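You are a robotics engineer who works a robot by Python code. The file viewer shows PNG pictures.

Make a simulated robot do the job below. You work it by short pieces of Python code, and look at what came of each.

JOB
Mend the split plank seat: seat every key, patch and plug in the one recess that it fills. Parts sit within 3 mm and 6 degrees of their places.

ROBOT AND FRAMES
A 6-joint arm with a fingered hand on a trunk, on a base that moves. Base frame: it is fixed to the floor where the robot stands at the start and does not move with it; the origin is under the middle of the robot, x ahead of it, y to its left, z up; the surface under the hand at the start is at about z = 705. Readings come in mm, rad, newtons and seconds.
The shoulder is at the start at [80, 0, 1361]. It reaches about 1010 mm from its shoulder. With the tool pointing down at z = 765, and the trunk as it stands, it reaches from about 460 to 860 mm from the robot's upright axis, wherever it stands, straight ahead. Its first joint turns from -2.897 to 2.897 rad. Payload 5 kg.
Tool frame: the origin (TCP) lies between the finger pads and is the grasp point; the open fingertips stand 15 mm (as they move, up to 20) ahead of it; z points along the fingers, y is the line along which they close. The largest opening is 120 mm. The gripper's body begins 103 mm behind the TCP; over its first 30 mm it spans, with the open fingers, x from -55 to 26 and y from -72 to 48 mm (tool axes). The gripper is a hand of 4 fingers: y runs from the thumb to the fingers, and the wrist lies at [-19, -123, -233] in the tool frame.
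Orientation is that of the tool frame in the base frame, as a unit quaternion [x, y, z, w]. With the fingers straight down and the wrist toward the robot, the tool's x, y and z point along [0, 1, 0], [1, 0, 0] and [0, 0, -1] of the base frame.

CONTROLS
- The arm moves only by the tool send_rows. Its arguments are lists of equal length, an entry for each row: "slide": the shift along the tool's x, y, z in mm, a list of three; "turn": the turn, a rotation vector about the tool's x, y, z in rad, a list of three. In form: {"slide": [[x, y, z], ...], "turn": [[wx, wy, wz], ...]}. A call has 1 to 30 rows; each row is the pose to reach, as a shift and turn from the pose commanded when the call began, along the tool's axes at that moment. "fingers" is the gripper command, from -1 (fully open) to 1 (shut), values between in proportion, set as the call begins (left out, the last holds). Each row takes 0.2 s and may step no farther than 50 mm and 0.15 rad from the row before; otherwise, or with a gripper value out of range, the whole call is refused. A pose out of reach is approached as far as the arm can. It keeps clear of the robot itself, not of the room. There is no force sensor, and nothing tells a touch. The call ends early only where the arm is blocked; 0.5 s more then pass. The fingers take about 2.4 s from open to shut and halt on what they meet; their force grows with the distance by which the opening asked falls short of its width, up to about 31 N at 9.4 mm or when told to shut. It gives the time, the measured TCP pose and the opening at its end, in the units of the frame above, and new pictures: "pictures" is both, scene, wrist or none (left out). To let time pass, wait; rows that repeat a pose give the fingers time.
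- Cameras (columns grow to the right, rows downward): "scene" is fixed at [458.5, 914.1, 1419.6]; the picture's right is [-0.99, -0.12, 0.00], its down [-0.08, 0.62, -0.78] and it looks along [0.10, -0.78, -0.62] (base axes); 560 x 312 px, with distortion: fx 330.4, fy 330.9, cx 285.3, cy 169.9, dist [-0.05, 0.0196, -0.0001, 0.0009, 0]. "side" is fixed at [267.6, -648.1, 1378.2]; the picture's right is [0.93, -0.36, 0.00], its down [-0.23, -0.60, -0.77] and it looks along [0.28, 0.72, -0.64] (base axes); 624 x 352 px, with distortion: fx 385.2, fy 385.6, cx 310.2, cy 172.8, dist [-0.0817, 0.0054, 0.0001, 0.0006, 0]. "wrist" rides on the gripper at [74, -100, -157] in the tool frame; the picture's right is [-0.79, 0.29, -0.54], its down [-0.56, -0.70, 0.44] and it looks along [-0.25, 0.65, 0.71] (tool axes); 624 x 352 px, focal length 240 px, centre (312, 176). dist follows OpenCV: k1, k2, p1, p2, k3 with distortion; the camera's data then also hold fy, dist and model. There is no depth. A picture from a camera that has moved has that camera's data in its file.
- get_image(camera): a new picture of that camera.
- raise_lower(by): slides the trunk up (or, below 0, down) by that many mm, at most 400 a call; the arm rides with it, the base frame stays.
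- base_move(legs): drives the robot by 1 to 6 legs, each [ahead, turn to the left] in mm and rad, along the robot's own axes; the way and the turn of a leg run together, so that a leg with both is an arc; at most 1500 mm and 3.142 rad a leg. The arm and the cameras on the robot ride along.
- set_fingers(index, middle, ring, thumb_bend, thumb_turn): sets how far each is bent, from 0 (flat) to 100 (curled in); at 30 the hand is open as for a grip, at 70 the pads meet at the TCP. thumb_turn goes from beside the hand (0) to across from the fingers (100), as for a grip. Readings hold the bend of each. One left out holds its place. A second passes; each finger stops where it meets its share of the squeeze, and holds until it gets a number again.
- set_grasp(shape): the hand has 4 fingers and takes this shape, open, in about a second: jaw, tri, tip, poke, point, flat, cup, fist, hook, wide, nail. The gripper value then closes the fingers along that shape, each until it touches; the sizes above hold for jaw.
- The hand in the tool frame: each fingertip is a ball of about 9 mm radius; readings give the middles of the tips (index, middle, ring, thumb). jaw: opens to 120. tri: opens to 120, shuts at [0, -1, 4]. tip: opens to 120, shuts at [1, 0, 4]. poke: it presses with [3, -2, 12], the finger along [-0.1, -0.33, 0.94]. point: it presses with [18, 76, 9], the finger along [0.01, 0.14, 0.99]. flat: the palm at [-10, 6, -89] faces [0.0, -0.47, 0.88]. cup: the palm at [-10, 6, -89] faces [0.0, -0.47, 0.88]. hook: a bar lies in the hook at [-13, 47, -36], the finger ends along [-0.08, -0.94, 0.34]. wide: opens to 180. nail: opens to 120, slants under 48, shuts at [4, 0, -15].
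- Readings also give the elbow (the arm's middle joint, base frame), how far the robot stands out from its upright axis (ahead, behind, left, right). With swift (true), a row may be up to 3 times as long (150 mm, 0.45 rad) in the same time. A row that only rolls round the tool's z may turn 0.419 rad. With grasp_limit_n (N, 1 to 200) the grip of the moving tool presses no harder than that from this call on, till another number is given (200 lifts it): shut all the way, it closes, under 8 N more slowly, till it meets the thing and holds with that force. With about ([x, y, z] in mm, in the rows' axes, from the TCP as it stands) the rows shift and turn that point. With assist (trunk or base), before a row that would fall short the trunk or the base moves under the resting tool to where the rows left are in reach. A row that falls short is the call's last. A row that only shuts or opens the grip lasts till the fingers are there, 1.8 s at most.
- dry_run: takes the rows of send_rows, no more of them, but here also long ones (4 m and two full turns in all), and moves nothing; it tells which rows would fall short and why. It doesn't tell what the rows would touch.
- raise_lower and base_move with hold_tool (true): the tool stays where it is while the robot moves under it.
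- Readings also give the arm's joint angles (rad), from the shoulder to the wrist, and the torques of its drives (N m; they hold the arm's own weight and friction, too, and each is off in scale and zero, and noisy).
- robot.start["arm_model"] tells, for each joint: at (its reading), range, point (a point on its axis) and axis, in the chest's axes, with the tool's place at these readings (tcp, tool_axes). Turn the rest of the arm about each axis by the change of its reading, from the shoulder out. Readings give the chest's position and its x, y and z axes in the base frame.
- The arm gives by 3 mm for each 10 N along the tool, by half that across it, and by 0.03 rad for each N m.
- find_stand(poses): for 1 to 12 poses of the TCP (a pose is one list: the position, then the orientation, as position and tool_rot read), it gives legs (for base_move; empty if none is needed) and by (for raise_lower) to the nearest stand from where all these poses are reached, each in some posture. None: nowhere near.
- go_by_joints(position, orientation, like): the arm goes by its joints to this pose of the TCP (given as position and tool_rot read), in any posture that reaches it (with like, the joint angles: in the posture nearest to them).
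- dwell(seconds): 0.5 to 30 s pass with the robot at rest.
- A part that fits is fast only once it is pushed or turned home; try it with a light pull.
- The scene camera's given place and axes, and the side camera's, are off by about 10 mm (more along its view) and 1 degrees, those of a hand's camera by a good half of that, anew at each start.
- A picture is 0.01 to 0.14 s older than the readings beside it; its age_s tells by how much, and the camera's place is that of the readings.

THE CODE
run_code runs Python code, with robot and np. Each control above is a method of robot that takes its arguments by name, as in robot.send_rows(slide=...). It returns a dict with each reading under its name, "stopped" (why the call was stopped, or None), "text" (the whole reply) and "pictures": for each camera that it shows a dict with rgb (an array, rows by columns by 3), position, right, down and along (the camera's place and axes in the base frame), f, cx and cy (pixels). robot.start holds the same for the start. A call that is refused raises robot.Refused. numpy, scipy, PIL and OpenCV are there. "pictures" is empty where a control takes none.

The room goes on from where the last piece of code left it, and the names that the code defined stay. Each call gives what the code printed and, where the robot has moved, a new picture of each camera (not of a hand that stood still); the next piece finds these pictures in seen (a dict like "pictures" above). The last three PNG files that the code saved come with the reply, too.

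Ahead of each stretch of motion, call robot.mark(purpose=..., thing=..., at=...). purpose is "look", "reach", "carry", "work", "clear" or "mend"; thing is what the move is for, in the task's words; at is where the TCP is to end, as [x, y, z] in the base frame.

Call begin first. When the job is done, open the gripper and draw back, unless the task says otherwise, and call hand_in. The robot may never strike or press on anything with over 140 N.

Request:
begin()

```text
The code runs in /workdir/runs/start0.
clock: 0.0
position: [562.5, -196.8, 1045.8]
tool_rot: [0.706, 0.708, 0.0, -0.001]
width: 119.6
shape: jaw
bend: [30.0, 30.0, 30.0, 30.0, 97.0]
fingertips: [[8.2, 68.0, 3.6], [-13.6, 68.9, 5.2], [-36.2, 68.7, 0.1], [0.6, -69.3, 2.2]]
joint angles: [0.543, 0.442, 0.0, 2.152, 0.347, -1.997, -0.3]
joint torques: [-0.03, 20.95, 0.53, 7.02, 0.53, 1.39, 0.04]
elbow: [258.0, -107.1, 1009.6]
trunk travel left (down, up): [-640.0, 200.0]
robot x, y, heading: [0.3, -0.6, -0.002]
stands out: [654.0, 296.0, 338.0, 338.0]
chest position: [-0.5, -1.4, 1361.2]
chest axes: [[1.0, 0.0, -0.0001], [0.0, 1.0, 0.0001], [0.0001, -0.0001, 1.0]]
at 0 s; pictures: scene, wrist, side
```

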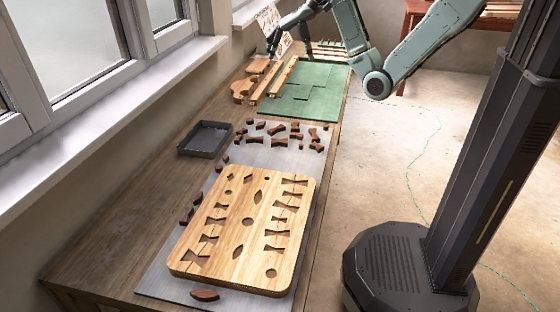

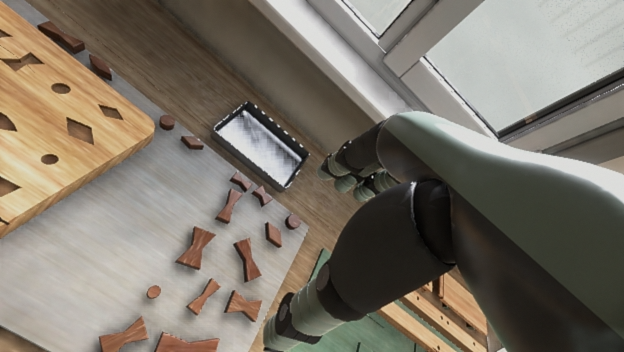

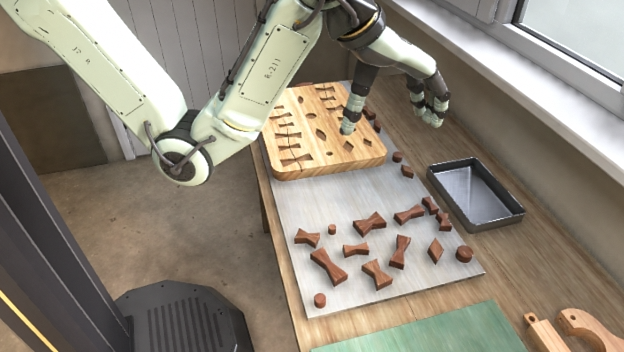

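```python
import cv2, json
from PIL import Image
print(robot.start.keys())
for k,v in robot.start.items():
    if k not in('pictures',): print(k, v)
P=robot.start['pictures']
for k,p in P.items():
    print(k,{a:b for a,b in p.items() if a!='rgb'}, p['rgb'].shape)
    im=Image.fromarray(p['rgb']); im.resize((im.width*3,im.height*3),Image.BICUBIC).save(f'{k}0.png')
```

```text
dict_keys(['stopped', 'text', 'clock', 'position', 'tool_rot', 'width', 'shape', 'bend', 'fingertips', 'joint angles', 'joint torques', 'elbow', 'trunk travel left (down, up)', 'robot x, y, heading', 'stands out', 'chest position', 'chest axes', 'pictures', 'arm_model'])
stopped None
text clock: 0.0
position: [562.5, -196.8, 1045.8]
tool_rot: [0.706, 0.708, 0.0, -0.001]
width: 119.6
shape: jaw
bend: [30.0, 30.0, 30.0, 30.0, 97.0]
fingertips: [[8.2, 68.0, 3.6], [-13.6, 68.9, 5.2], [-36.2, 68.7, 0.1], [0.6, -69.3, 2.2]]
joint angles: [0.543, 0.442, 0.0, 2.152, 0.347, -1.997, -0.3]
joint torques: [-0.03, 20.95, 0.53, 7.02, 0.53, 1.39, 0.04]
elbow: [258.0, -107.1, 1009.6]
trunk travel left (down, up): [-640.0, 200.0]
robot x, y, heading: [0.3, -0.6, -0.002]
stands out: [654.0, 296.0, 338.0, 338.0]
chest position: [-0.5, -1.4, 1361.2]
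chest axes: [[1.0, 0.0, -0.0001], [0.0, 1.0, 0.0001], [0.0001, -0.0001, 1.0]]
clock 0.0
position [562.5, -196.8, 1045.8]
tool_rot [0.706, 0.708, 0.0, -0.001]
width 119.6
shape jaw
bend [30.0, 30.0, 30.0, 30.0, 97.0]
fingertips [[8.2, 68.0, 3.6], [-13.6, 68.9, 5.2], [-36.2, 68.7, 0.1], [0.6, -69.3, 2.2]]
joint angles [0.543, 0.442, 0.0, 2.152, 0.347, -1.997, -0.3]
joint torques [-0.03, 20.95, 0.53, 7.02, 0.53, 1.39, 0.04]
elbow [258.0, -107.1, 1009.6]
trunk travel left (down, up) [-640.0, 200.0]
robot x, y, heading [0.3, -0.6, -0.002]
stands out [654.0, 296.0, 338.0, 338.0]
chest position [-0.5, -1.4, 1361.2]
chest axes [[1.0, 0.0, -0.0001], [0.0, 1.0, 0.0001], [0.0001, -0.0001, 1.0]]
arm_model {'at': [0.54262, 0.44139, 0.0, 2.15182, 0.34767, -1.99648, -0.30037], 'range': [[-2.86234, 2.86234], [-1.15192, 2.16421], [0.0, 0.0], [0.03491, 2.56563], [-2.86234, 2.86234], [-2.00713, 2.00713], [-3.00197, 3.00197]], 'point': [[79.9, 0.1, 105.1], [79.9, 0.1, 0.1], [124.6, -26.9, -110.3], [258.9, -107.8, -351.4], [335.7, -154.1, -278.8], [438.8, -216.3, -81.5], [481.0, -216.4, -137.4]], 'axis': [[0.0001, -0.0001, -1.0], [-0.5164, -0.8564, 0.0], [0.0, 0.0, 0.0], [-0.5164, -0.8564, 0.0], [0.4463, -0.2691, 0.8535], [-0.2365, -0.9553, -0.1775], [0.6018, -0.0005, -0.7986]], 'slides': [False, False, False, False, False, False, False], 'tcp': [561.8, -197.0, -314.5], 'tool_axes': [[0.0002, 1.0, -0.0005], [1.0, -0.0002, 0.0], [0.0, -0.0005, -1.0]]}
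scene {'position': array([ 458.5,  914.1, 1419.6]), 'right': array([-0.9922, -0.1248,  0.    ]), 'down': array([-0.0778,  0.6184, -0.782 ]), 'along': array([ 0.0976, -0.7759, -0.6233]), 'f': 330.4, 'cx': 285.3, 'cy': 169.9, 'fy': 330.9, 'dist': array([-0.05  ,  0.0196, -0.0001,  0.0009,  0.    ]), 'model': 'radial', 'age_s': 0.038} (312, 560, 3)
wrist {'position': array([ 461.5, -124.5, 1203.7]), 'right': array([ 0.2888, -0.7889,  0.5425]), 'down': array([-0.7008, -0.5602, -0.4417]), 'along': array([ 0.6523, -0.2526, -0.7147]), 'f': 239.6, 'cx': 312.0, 'cy': 176.0, 'age_s': 0.048} (352, 624, 3)
side {'position': array([ 267.6, -648.1, 1378.2]), 'right': array([ 0.9327, -0.3606,  0.    ]), 'down': array([-0.2314, -0.5986, -0.7669]), 'along': array([ 0.2765,  0.7153, -0.6418]), 'f': 385.2, 'cx': 310.2, 'cy': 172.8, 'fy': 385.6, 'dist': array([-0.0817,  0.0054,  0.0001,  0.0006,  0.    ]), 'model': 'radial', 'age_s': 0.022} (352, 624, 3)
at 0 s; pictures: scene0.png, wrist0.png, side0.png
```

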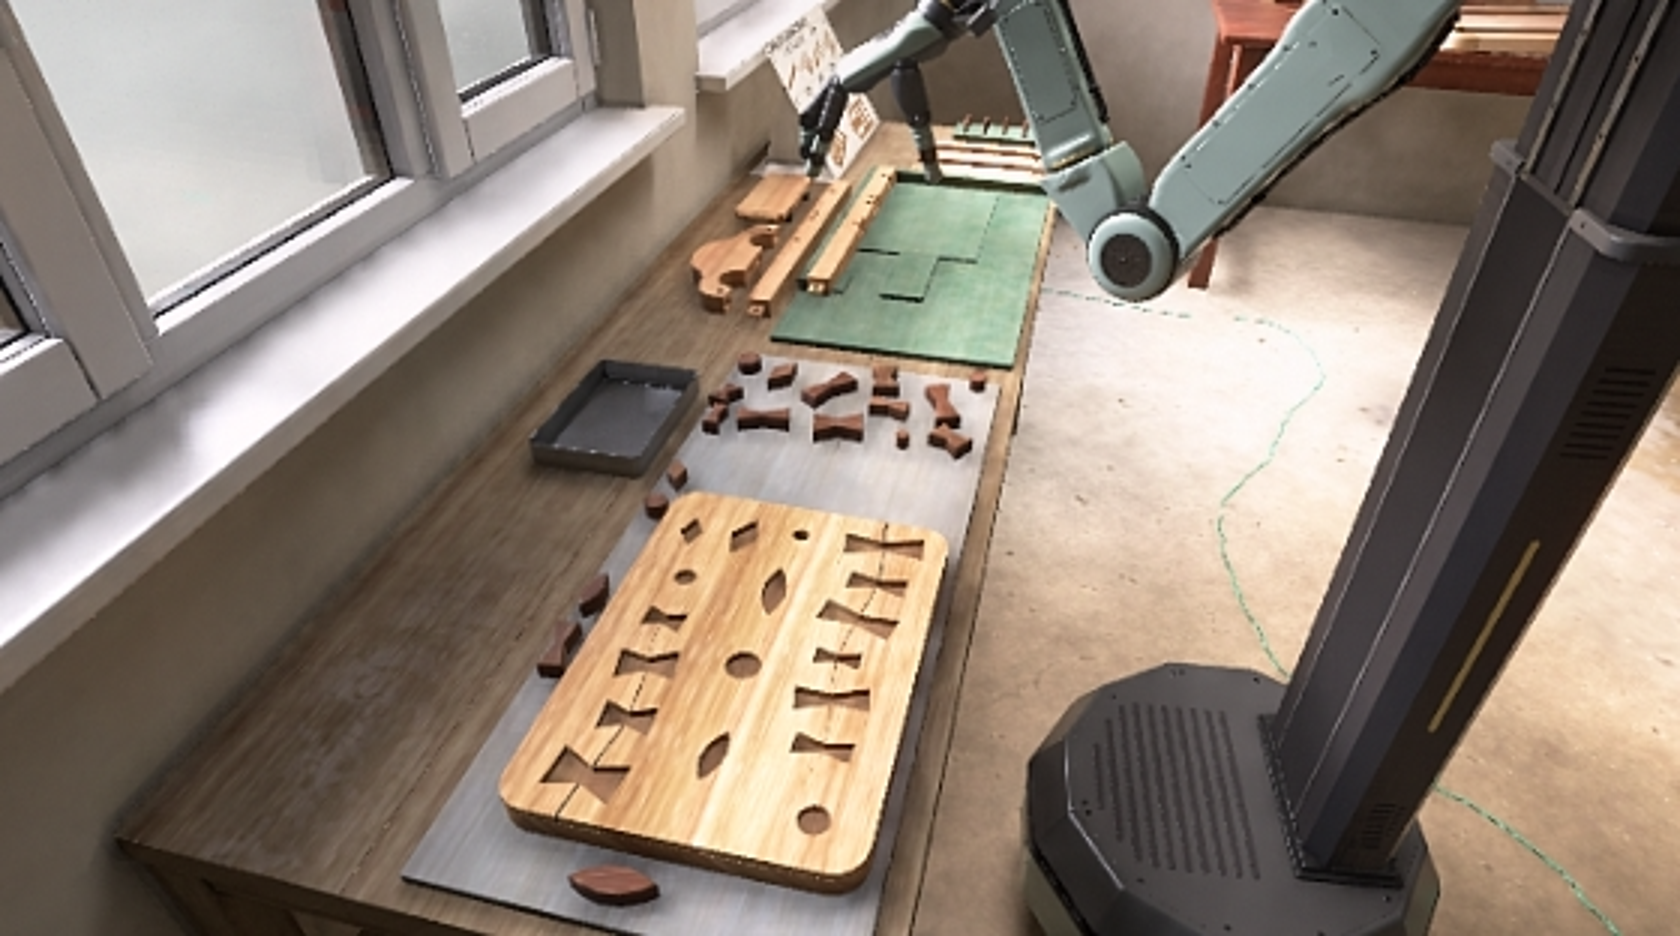

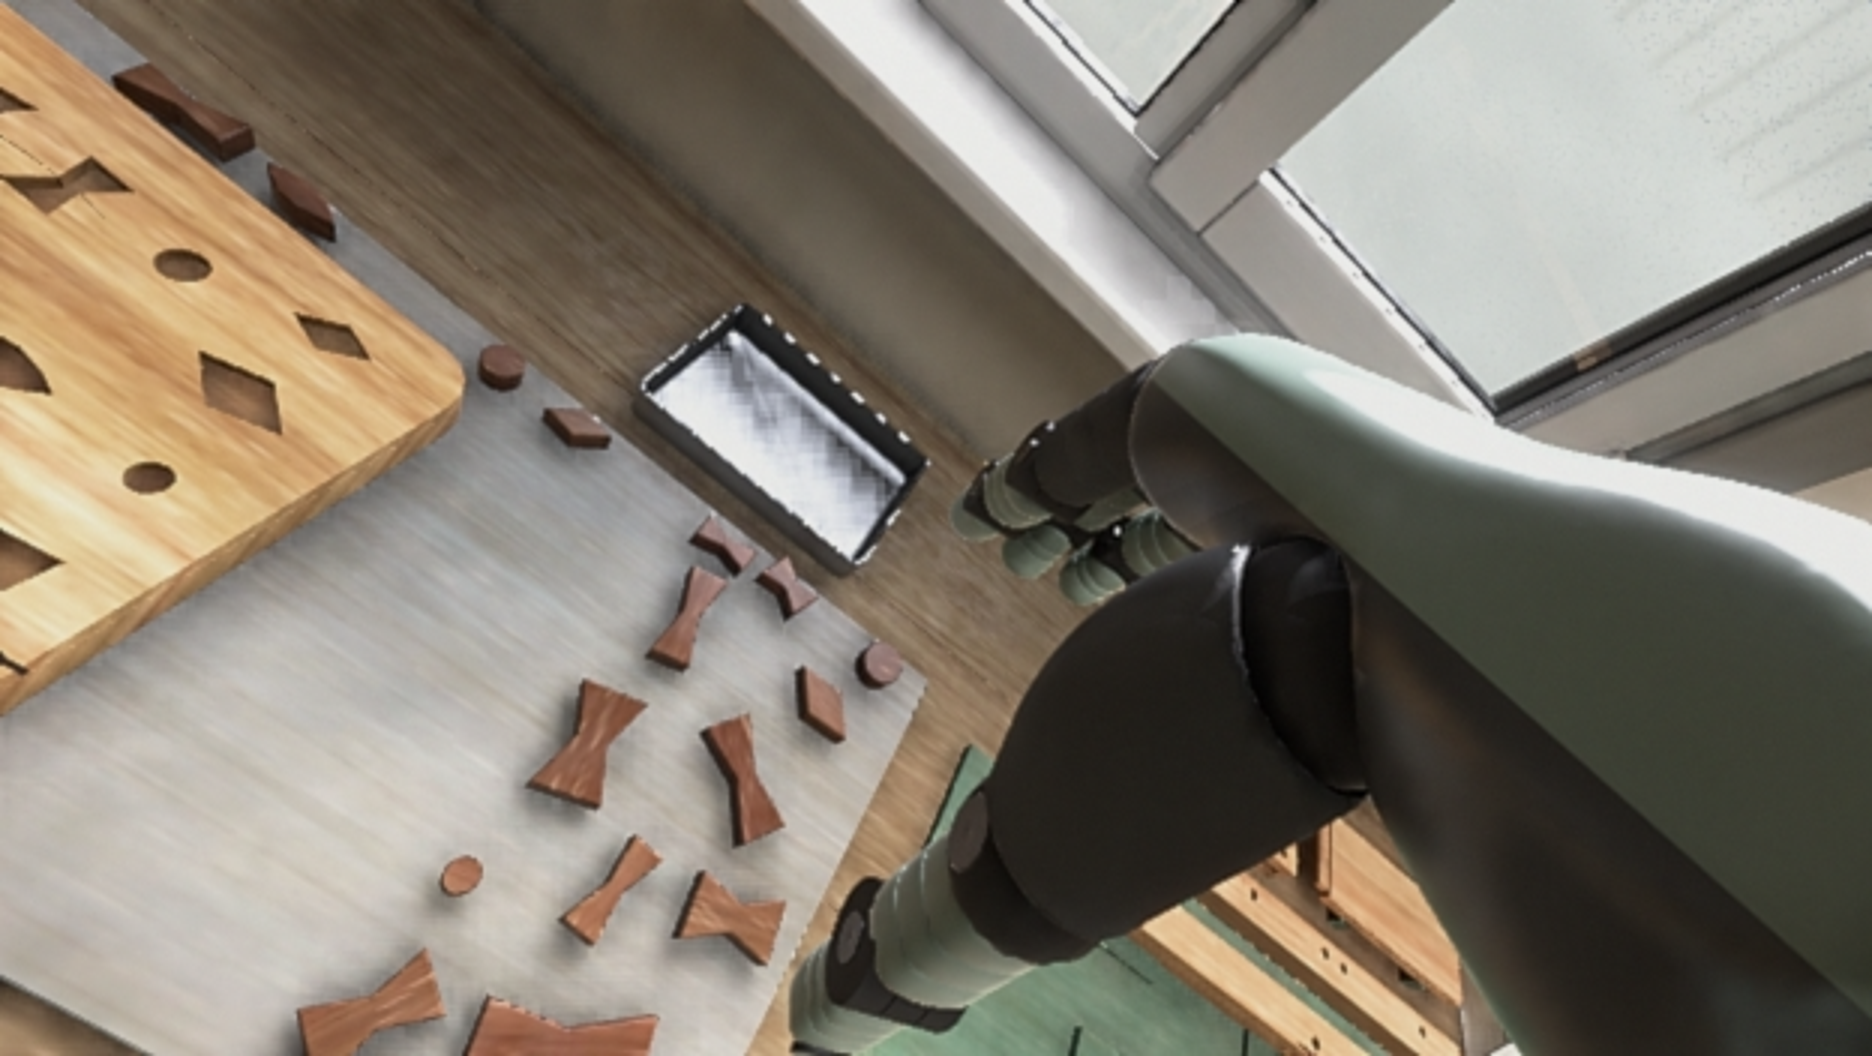

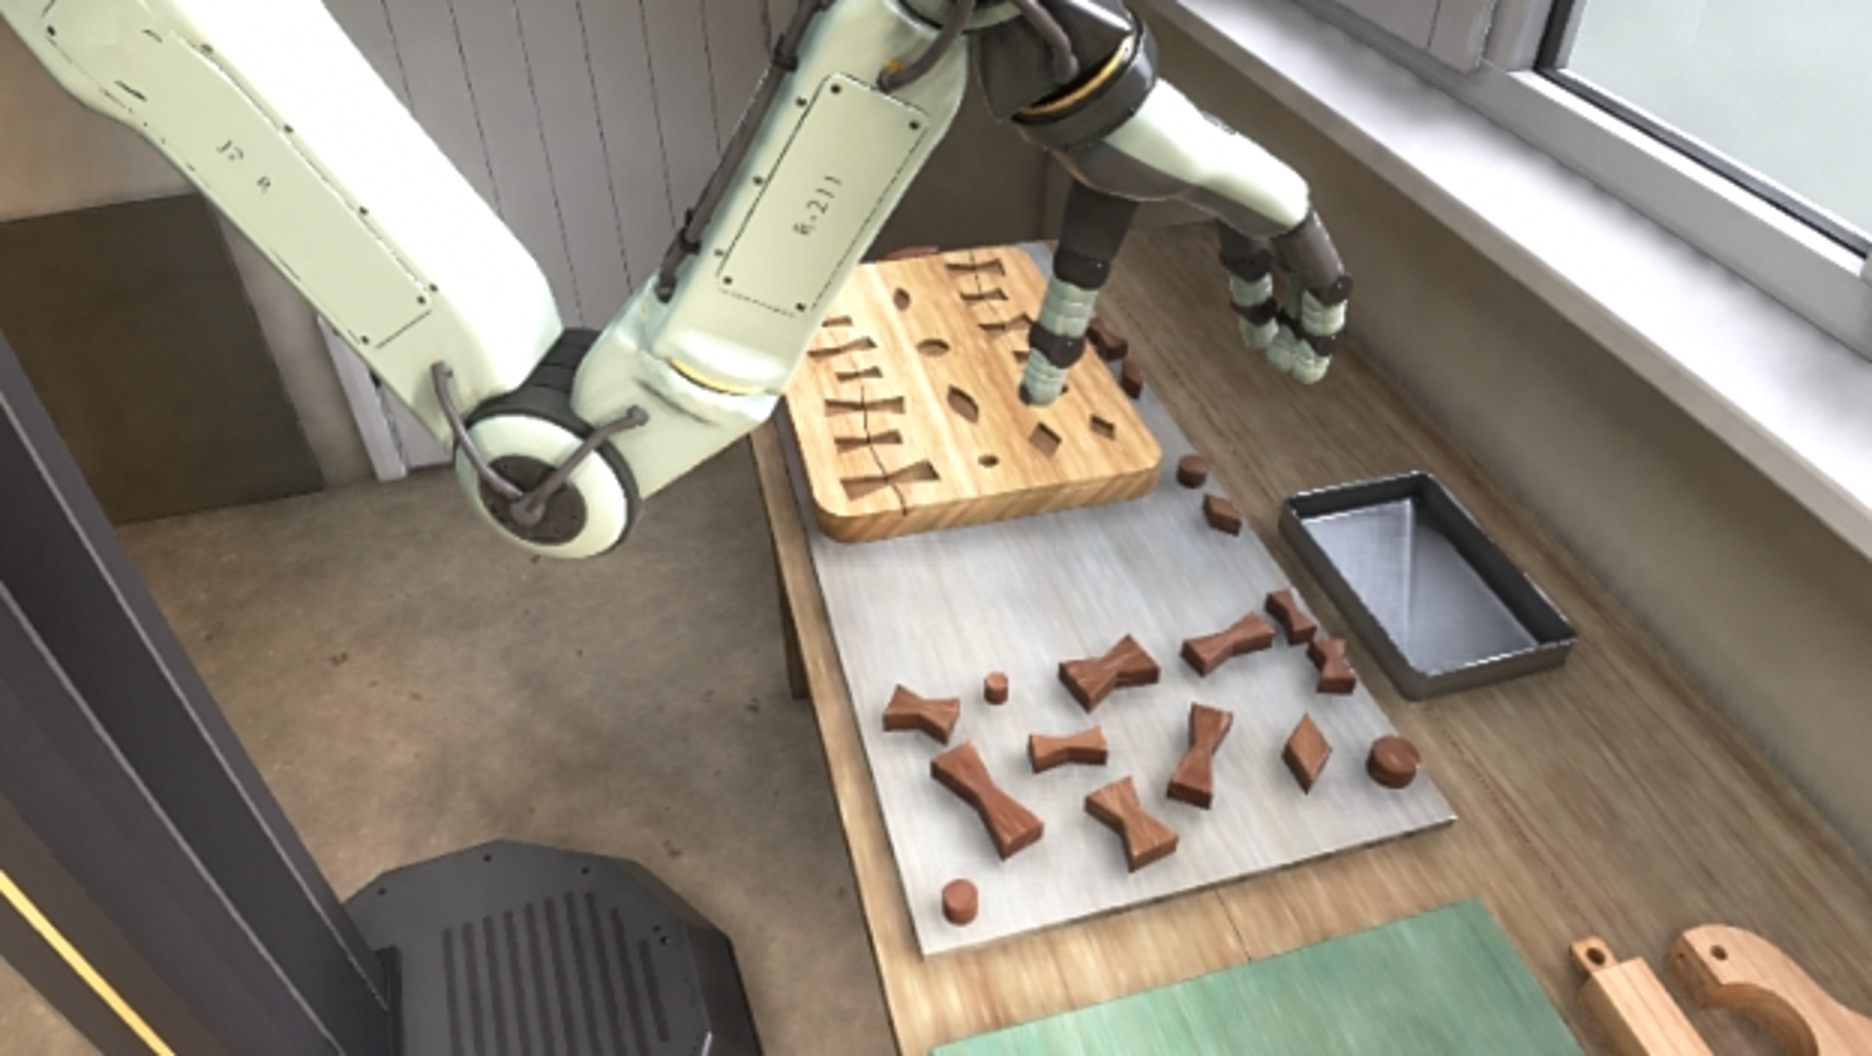

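```python
from scipy.spatial.transform import Rotation as Rot
import time, pickle
def grab(cam,n=8):
    ims=[];p=None
    for i in range(n):
        r=robot.get_image(camera=cam); p=r['pictures'][cam]; ims.append(p['rgb'].astype(np.float32))
    q=dict(p); q['stack']=np.array(ims); q['rgb']=np.mean(ims,0); q['read']={k:v for k,v in r.items() if k not in('pictures','text')}
    return q
t=time.time()
A={c:grab(c,10) for c in('scene','side','wrist')}
print(time.time()-t)
for c in A: print(c, A[c]['stack'].std(0).mean(), A[c]['position'], A[c]['read'])
def proj(p,X):
    X=np.asarray(X,float); d=X-p['position']
    x=d@p['right']; y=d@p['down']; z=d@p['along']
    x=x/z;y=y/z
    if 'dist' in p:
        k1,k2,p1,p2,k3=p['dist']; r2=x*x+y*y; s=1+k1*r2+k2*r2**2+k3*r2**3
        x,y=x*s+2*p1*x*y+p2*(r2+2*x*x), y*s+p1*(r2+2*y*y)+2*p2*x*y
    return np.stack([p['f']*x+p['cx'],p.get('fy',p['f'])*y+p['cy']],-1)
def ray(p,uv):
    uv=np.asarray(uv,float)
    xd=(uv[...,0]-p['cx'])/p['f']; yd=(uv[...,1]-p['cy'])/p.get('fy',p['f'])
    x,y=xd.copy(),yd.copy()
    if 'dist' in p:
        k1,k2,p1,p2,k3=p['dist']
        for i in range(20):
            r2=x*x+y*y; s=1+k1*r2+k2*r2**2+k3*r2**3
            x,y=(xd-2*p1*x*y-p2*(r2+2*x*x))/s,(yd-p1*(r2+2*y*y)-2*p2*x*y)/s
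    return x[...,None]*p['right']+y[...,None]*p['down']+p['along']
def back(p,uv,z):
    d=ray(p,uv); t=(z-p['position'][2])/d[...,2]
    return p['position']+t[...,None]*d
def ortho(p,z,x0,x1,y0,y1,s=2.0,interp=cv2.INTER_CUBIC):
    # picture: right = -y, up = +x
    ys=y1-(np.arange(int((y1-y0)*s))+.5)/s; xs=x1-(np.arange(int((x1-x0)*s))+.5)/s
    Y,X=np.meshgrid(ys,xs); W=np.stack([X,Y,np.full_like(X,z)],-1)
    uv=proj(p,W).astype(np.float32)
    return cv2.remap(p['rgb'].astype(np.float32),uv[...,0],uv[...,1],interp)
def grid(im,x0,x1,y0,y1,s,step=50):
    im=np.clip(im,0,255).astype(np.uint8).copy()
    for x in range(int(np.ceil(x0/step))*step,int(x1),step):
        r=int((x1-x)*s); cv2.line(im,(0,r),(12,r),(0,255,255),1); cv2.putText(im,str(x),(14,r+4),0,.4,(0,255,255),1)
    for y in range(int(np.ceil(y0/step))*step,int(y1),step):
        c=int((y1-y)*s); cv2.line(im,(c,0),(c,12),(0,255,255),1); cv2.putText(im,str(y),(c-12,24),0,.4,(0,255,255),1)
    return im
def save(n,im): Image.fromarray(np.clip(im,0,255).astype(np.uint8)).save(n)
for c in A:
    save(c+'_o.png',grid(ortho(A[c],725,330,850,-350,600,2),330,850,-350,600,2))
```

```text
17.6338951587677
scene 0.7021601 [ 458.5  914.1 1419.6] {'stopped': None, 'taken': ''}
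side 0.71078295 [ 267.6 -648.1 1378.2] {'stopped': None, 'taken': ''}
wrist 4.929514 [ 461.5 -124.5 1203.7] {'stopped': None, 'taken': ''}
at 0 s; pictures: scene_o.png, side_o.png, wrist_o.png
```

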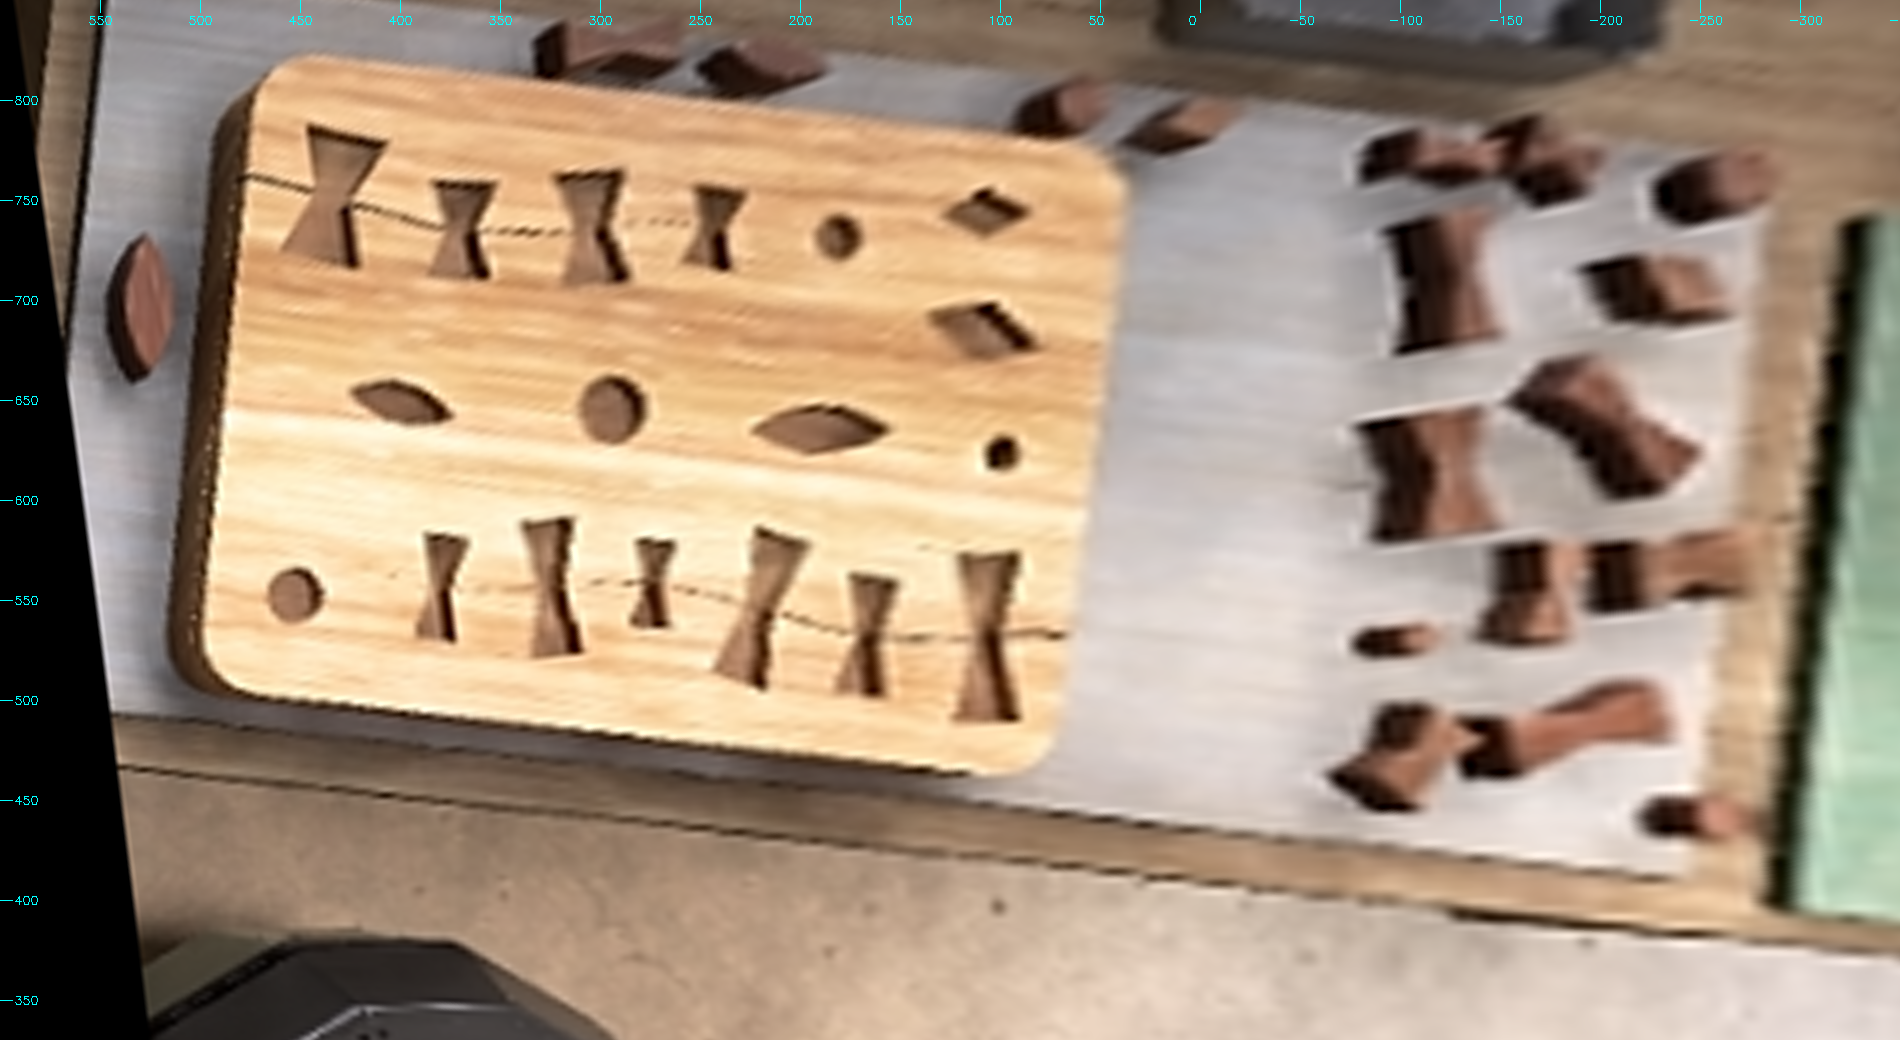

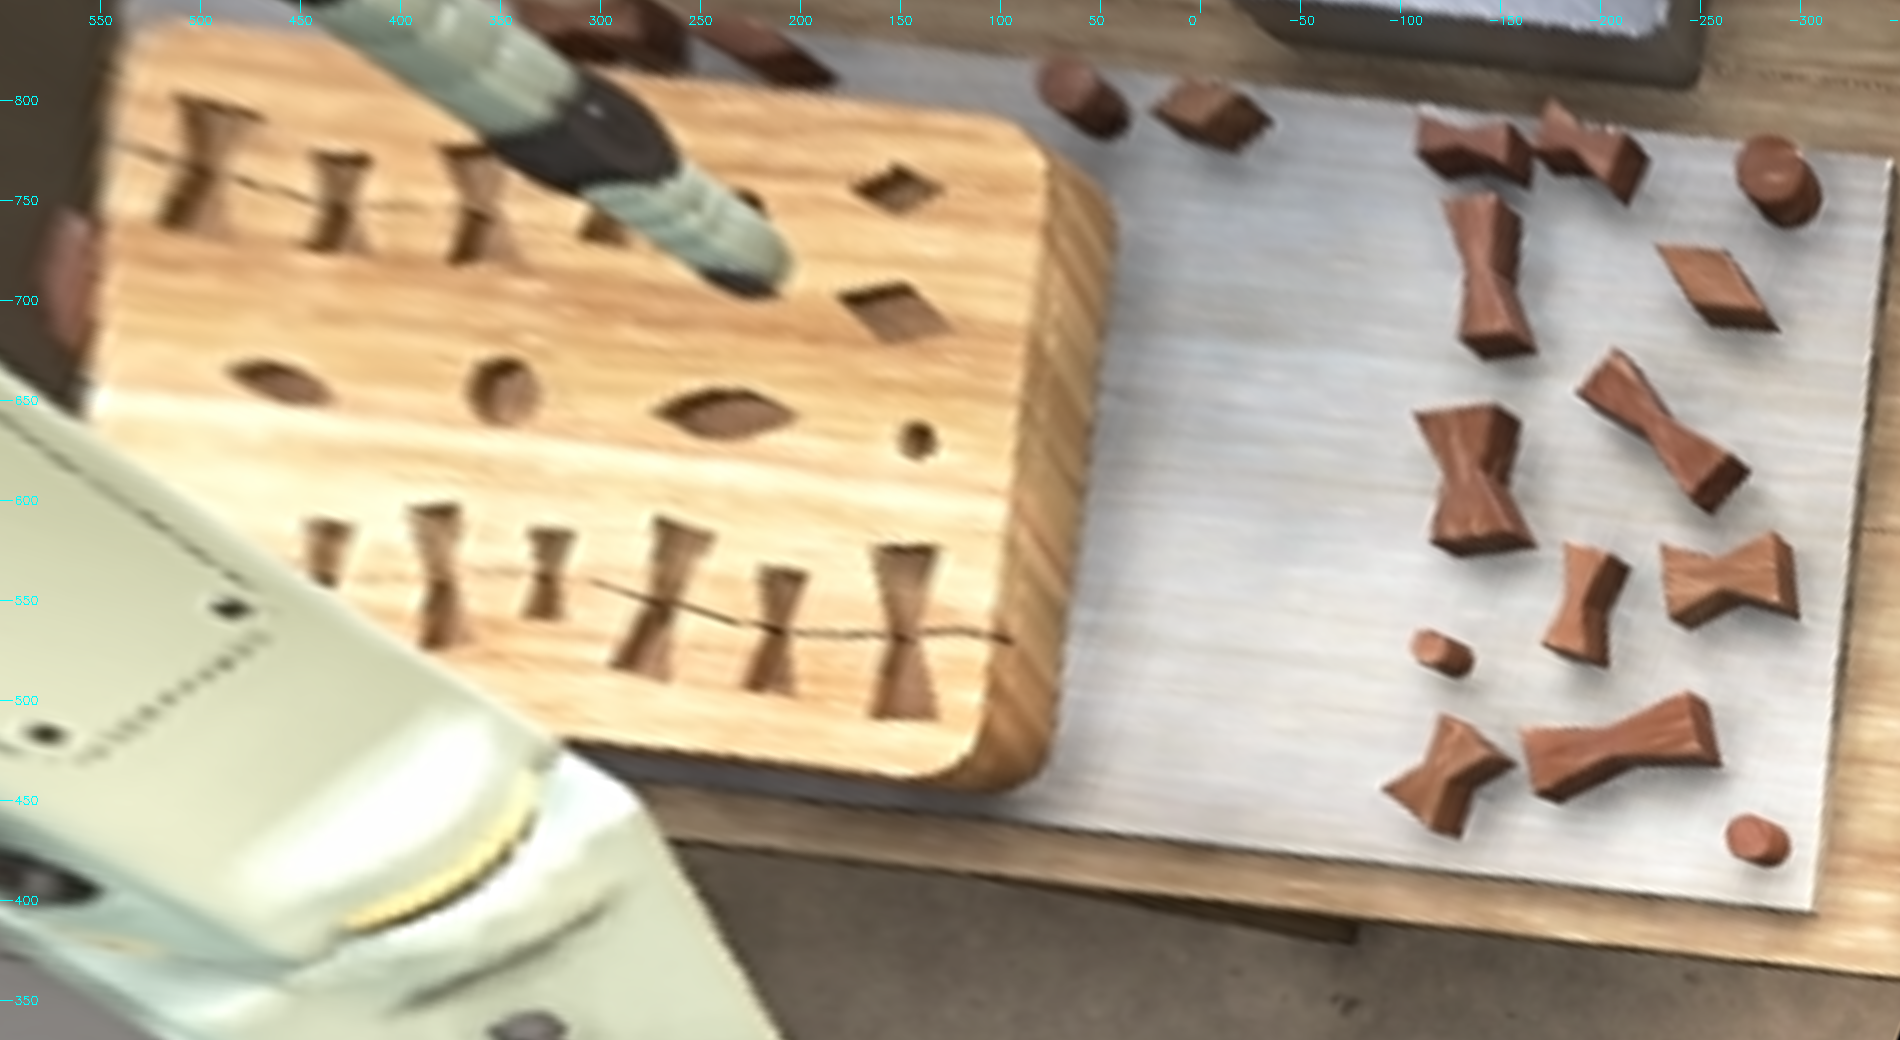

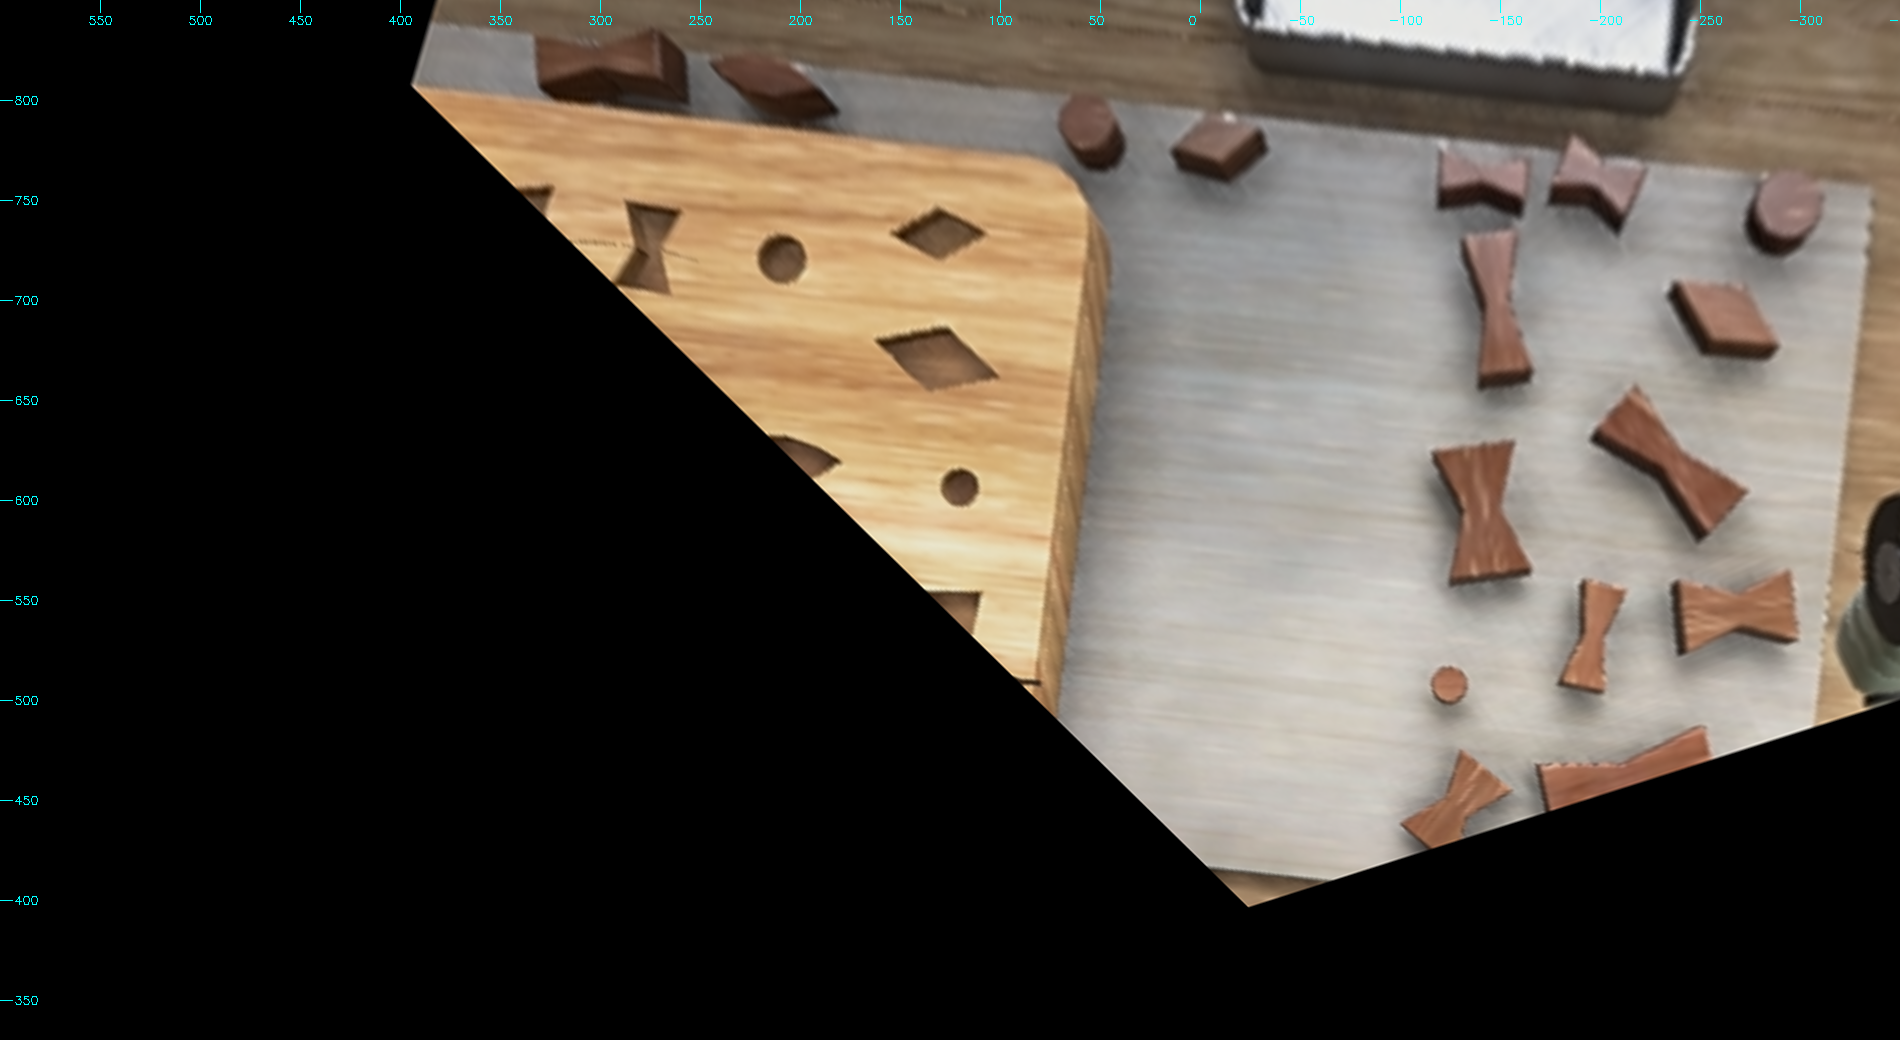

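```python
from scipy.optimize import least_squares
def o2uv(c,col,row): return proj(A[c],np.array([850-row/2,600-col/2,725.]))
pts={ # name:(level,{cam:(col,row)})
'c1':(0,dict(scene=(1001,453),side=(917,441),wrist=(959,487))),
'c2':(0,dict(scene=(838,237),wrist=(782,258))),
'd1':(0,dict(scene=(987,212),side=(897,189),wrist=(938,233))),
'd2':(0,dict(scene=(985,329),side=(894,311),wrist=(937,358))),
'c4':(0,dict(scene=(612,409),side=(504,391))),
'l2':(0,dict(scene=(820,429),side=(724,413))),
'l1':(0,dict(scene=(402,402),side=(280,382))),
'k':(0,dict(scene=(987,637),side=(905,632))),
'k4':(0,dict(scene=(714,228),wrist=(648,248))),
'k1':(0,dict(scene=(334,197),side=(207,170))),
'k3':(0,dict(scene=(762,608),side=(662,599))),
'm1':(1,dict(scene=(1690,876),side=(1812,911))),
'm2':(1,dict(side=(1890,158),wrist=(1872,188))),
'p1':(2,dict(scene=(1418,637),side=(1430,645),wrist=(1449,684))),
'p2':(2,dict(scene=(1722,820),side=(1745,834))),
'p3':(2,dict(scene=(1750,175),side=(1769,165),wrist=(1790,205))),
'p4':(2,dict(scene=(1085,100),side=(1061,81),wrist=(1086,120))),
'p5':(2,dict(side=(1415,412),wrist=(1432,451))),
'p6':(2,dict(side=(1657,245),wrist=(1672,282))),
}
def camR(p):
    M=np.stack([p['right'],p['down'],p['along']],1); u,s,vt=np.linalg.svd(M); return u@vt
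def adj(p,d):
    R=camR(p); q=dict(p); q['position']=p['position']+R@d[:3]; R=R@Rot.from_rotvec(d[3:6]).as_matrix()
    q['right'],q['down'],q['along']=R.T; return q
cams=['scene','side','wrist']; names=list(pts)
def res(v):
    r=[]; C={c:adj(A[c],v[6*i:6*i+6]) for i,c in enumerate(cams)}; z=v[18:21]
    for j,n in enumerate(names):
        X=np.r_[v[21+2*j:23+2*j],z[pts[n][0]]]
        for c,o in pts[n][1].items(): r+=list((proj(C[c],X)-o2uv(c,*o))/0.4)
    for i,s in enumerate((1,1,.55)): r+=list(v[6*i:6*i+3]/(7*s))+list(v[6*i+3:6*i+6]/(.012*s))
    r.append((z[1]-705)/3)
    return np.array(r)
v0=np.r_[np.zeros(18),742,705,722,np.concatenate([[850-list(pts[n][1].values())[0][1]/2,600-list(pts[n][1].values())[0][0]/2] for n in names])]
s=least_squares(res,v0); v=s.x
np.set_printoptions(precision=3,suppress=True,linewidth=160)
print(v[:18].reshape(3,6),v[18:21],s.cost)
C0={c:adj(A[c],v[6*i:6*i+6]) for i,c in enumerate(cams)}; v_init=v.copy()
save('a.png',grid(ortho(C0['scene'],v[18],440,840,20,580,3),440,840,20,580,3))
save('b.png',grid(ortho(C0['side'],v[20],380,840,-340,120,3),380,840,-340,120,3))
save('c.png',grid(ortho(C0['wrist'],v[20],400,860,-340,360,2.5),400,860,-340,360,2.5))
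print([A['wrist']['stack'][i].mean((0,1)) for i in range(4)])
```

```text
[[ 6.108 -0.894 -9.756  0.008  0.013 -0.005]
 [-7.746  3.607  1.549 -0.009 -0.003  0.004]
 [-0.063  0.907  7.76  -0.005  0.001 -0.004]] [742.549 708.076 729.141] 13.065427271618276
[array([138.869, 130.368, 117.284], dtype=float32), array([124.421, 116.729, 104.885], dtype=float32), array([132.034, 123.919, 111.421], dtype=float32), array([132.752, 124.594, 112.036], dtype=float32)]
at 0 s; pictures: a.png, b.png, c.png
```

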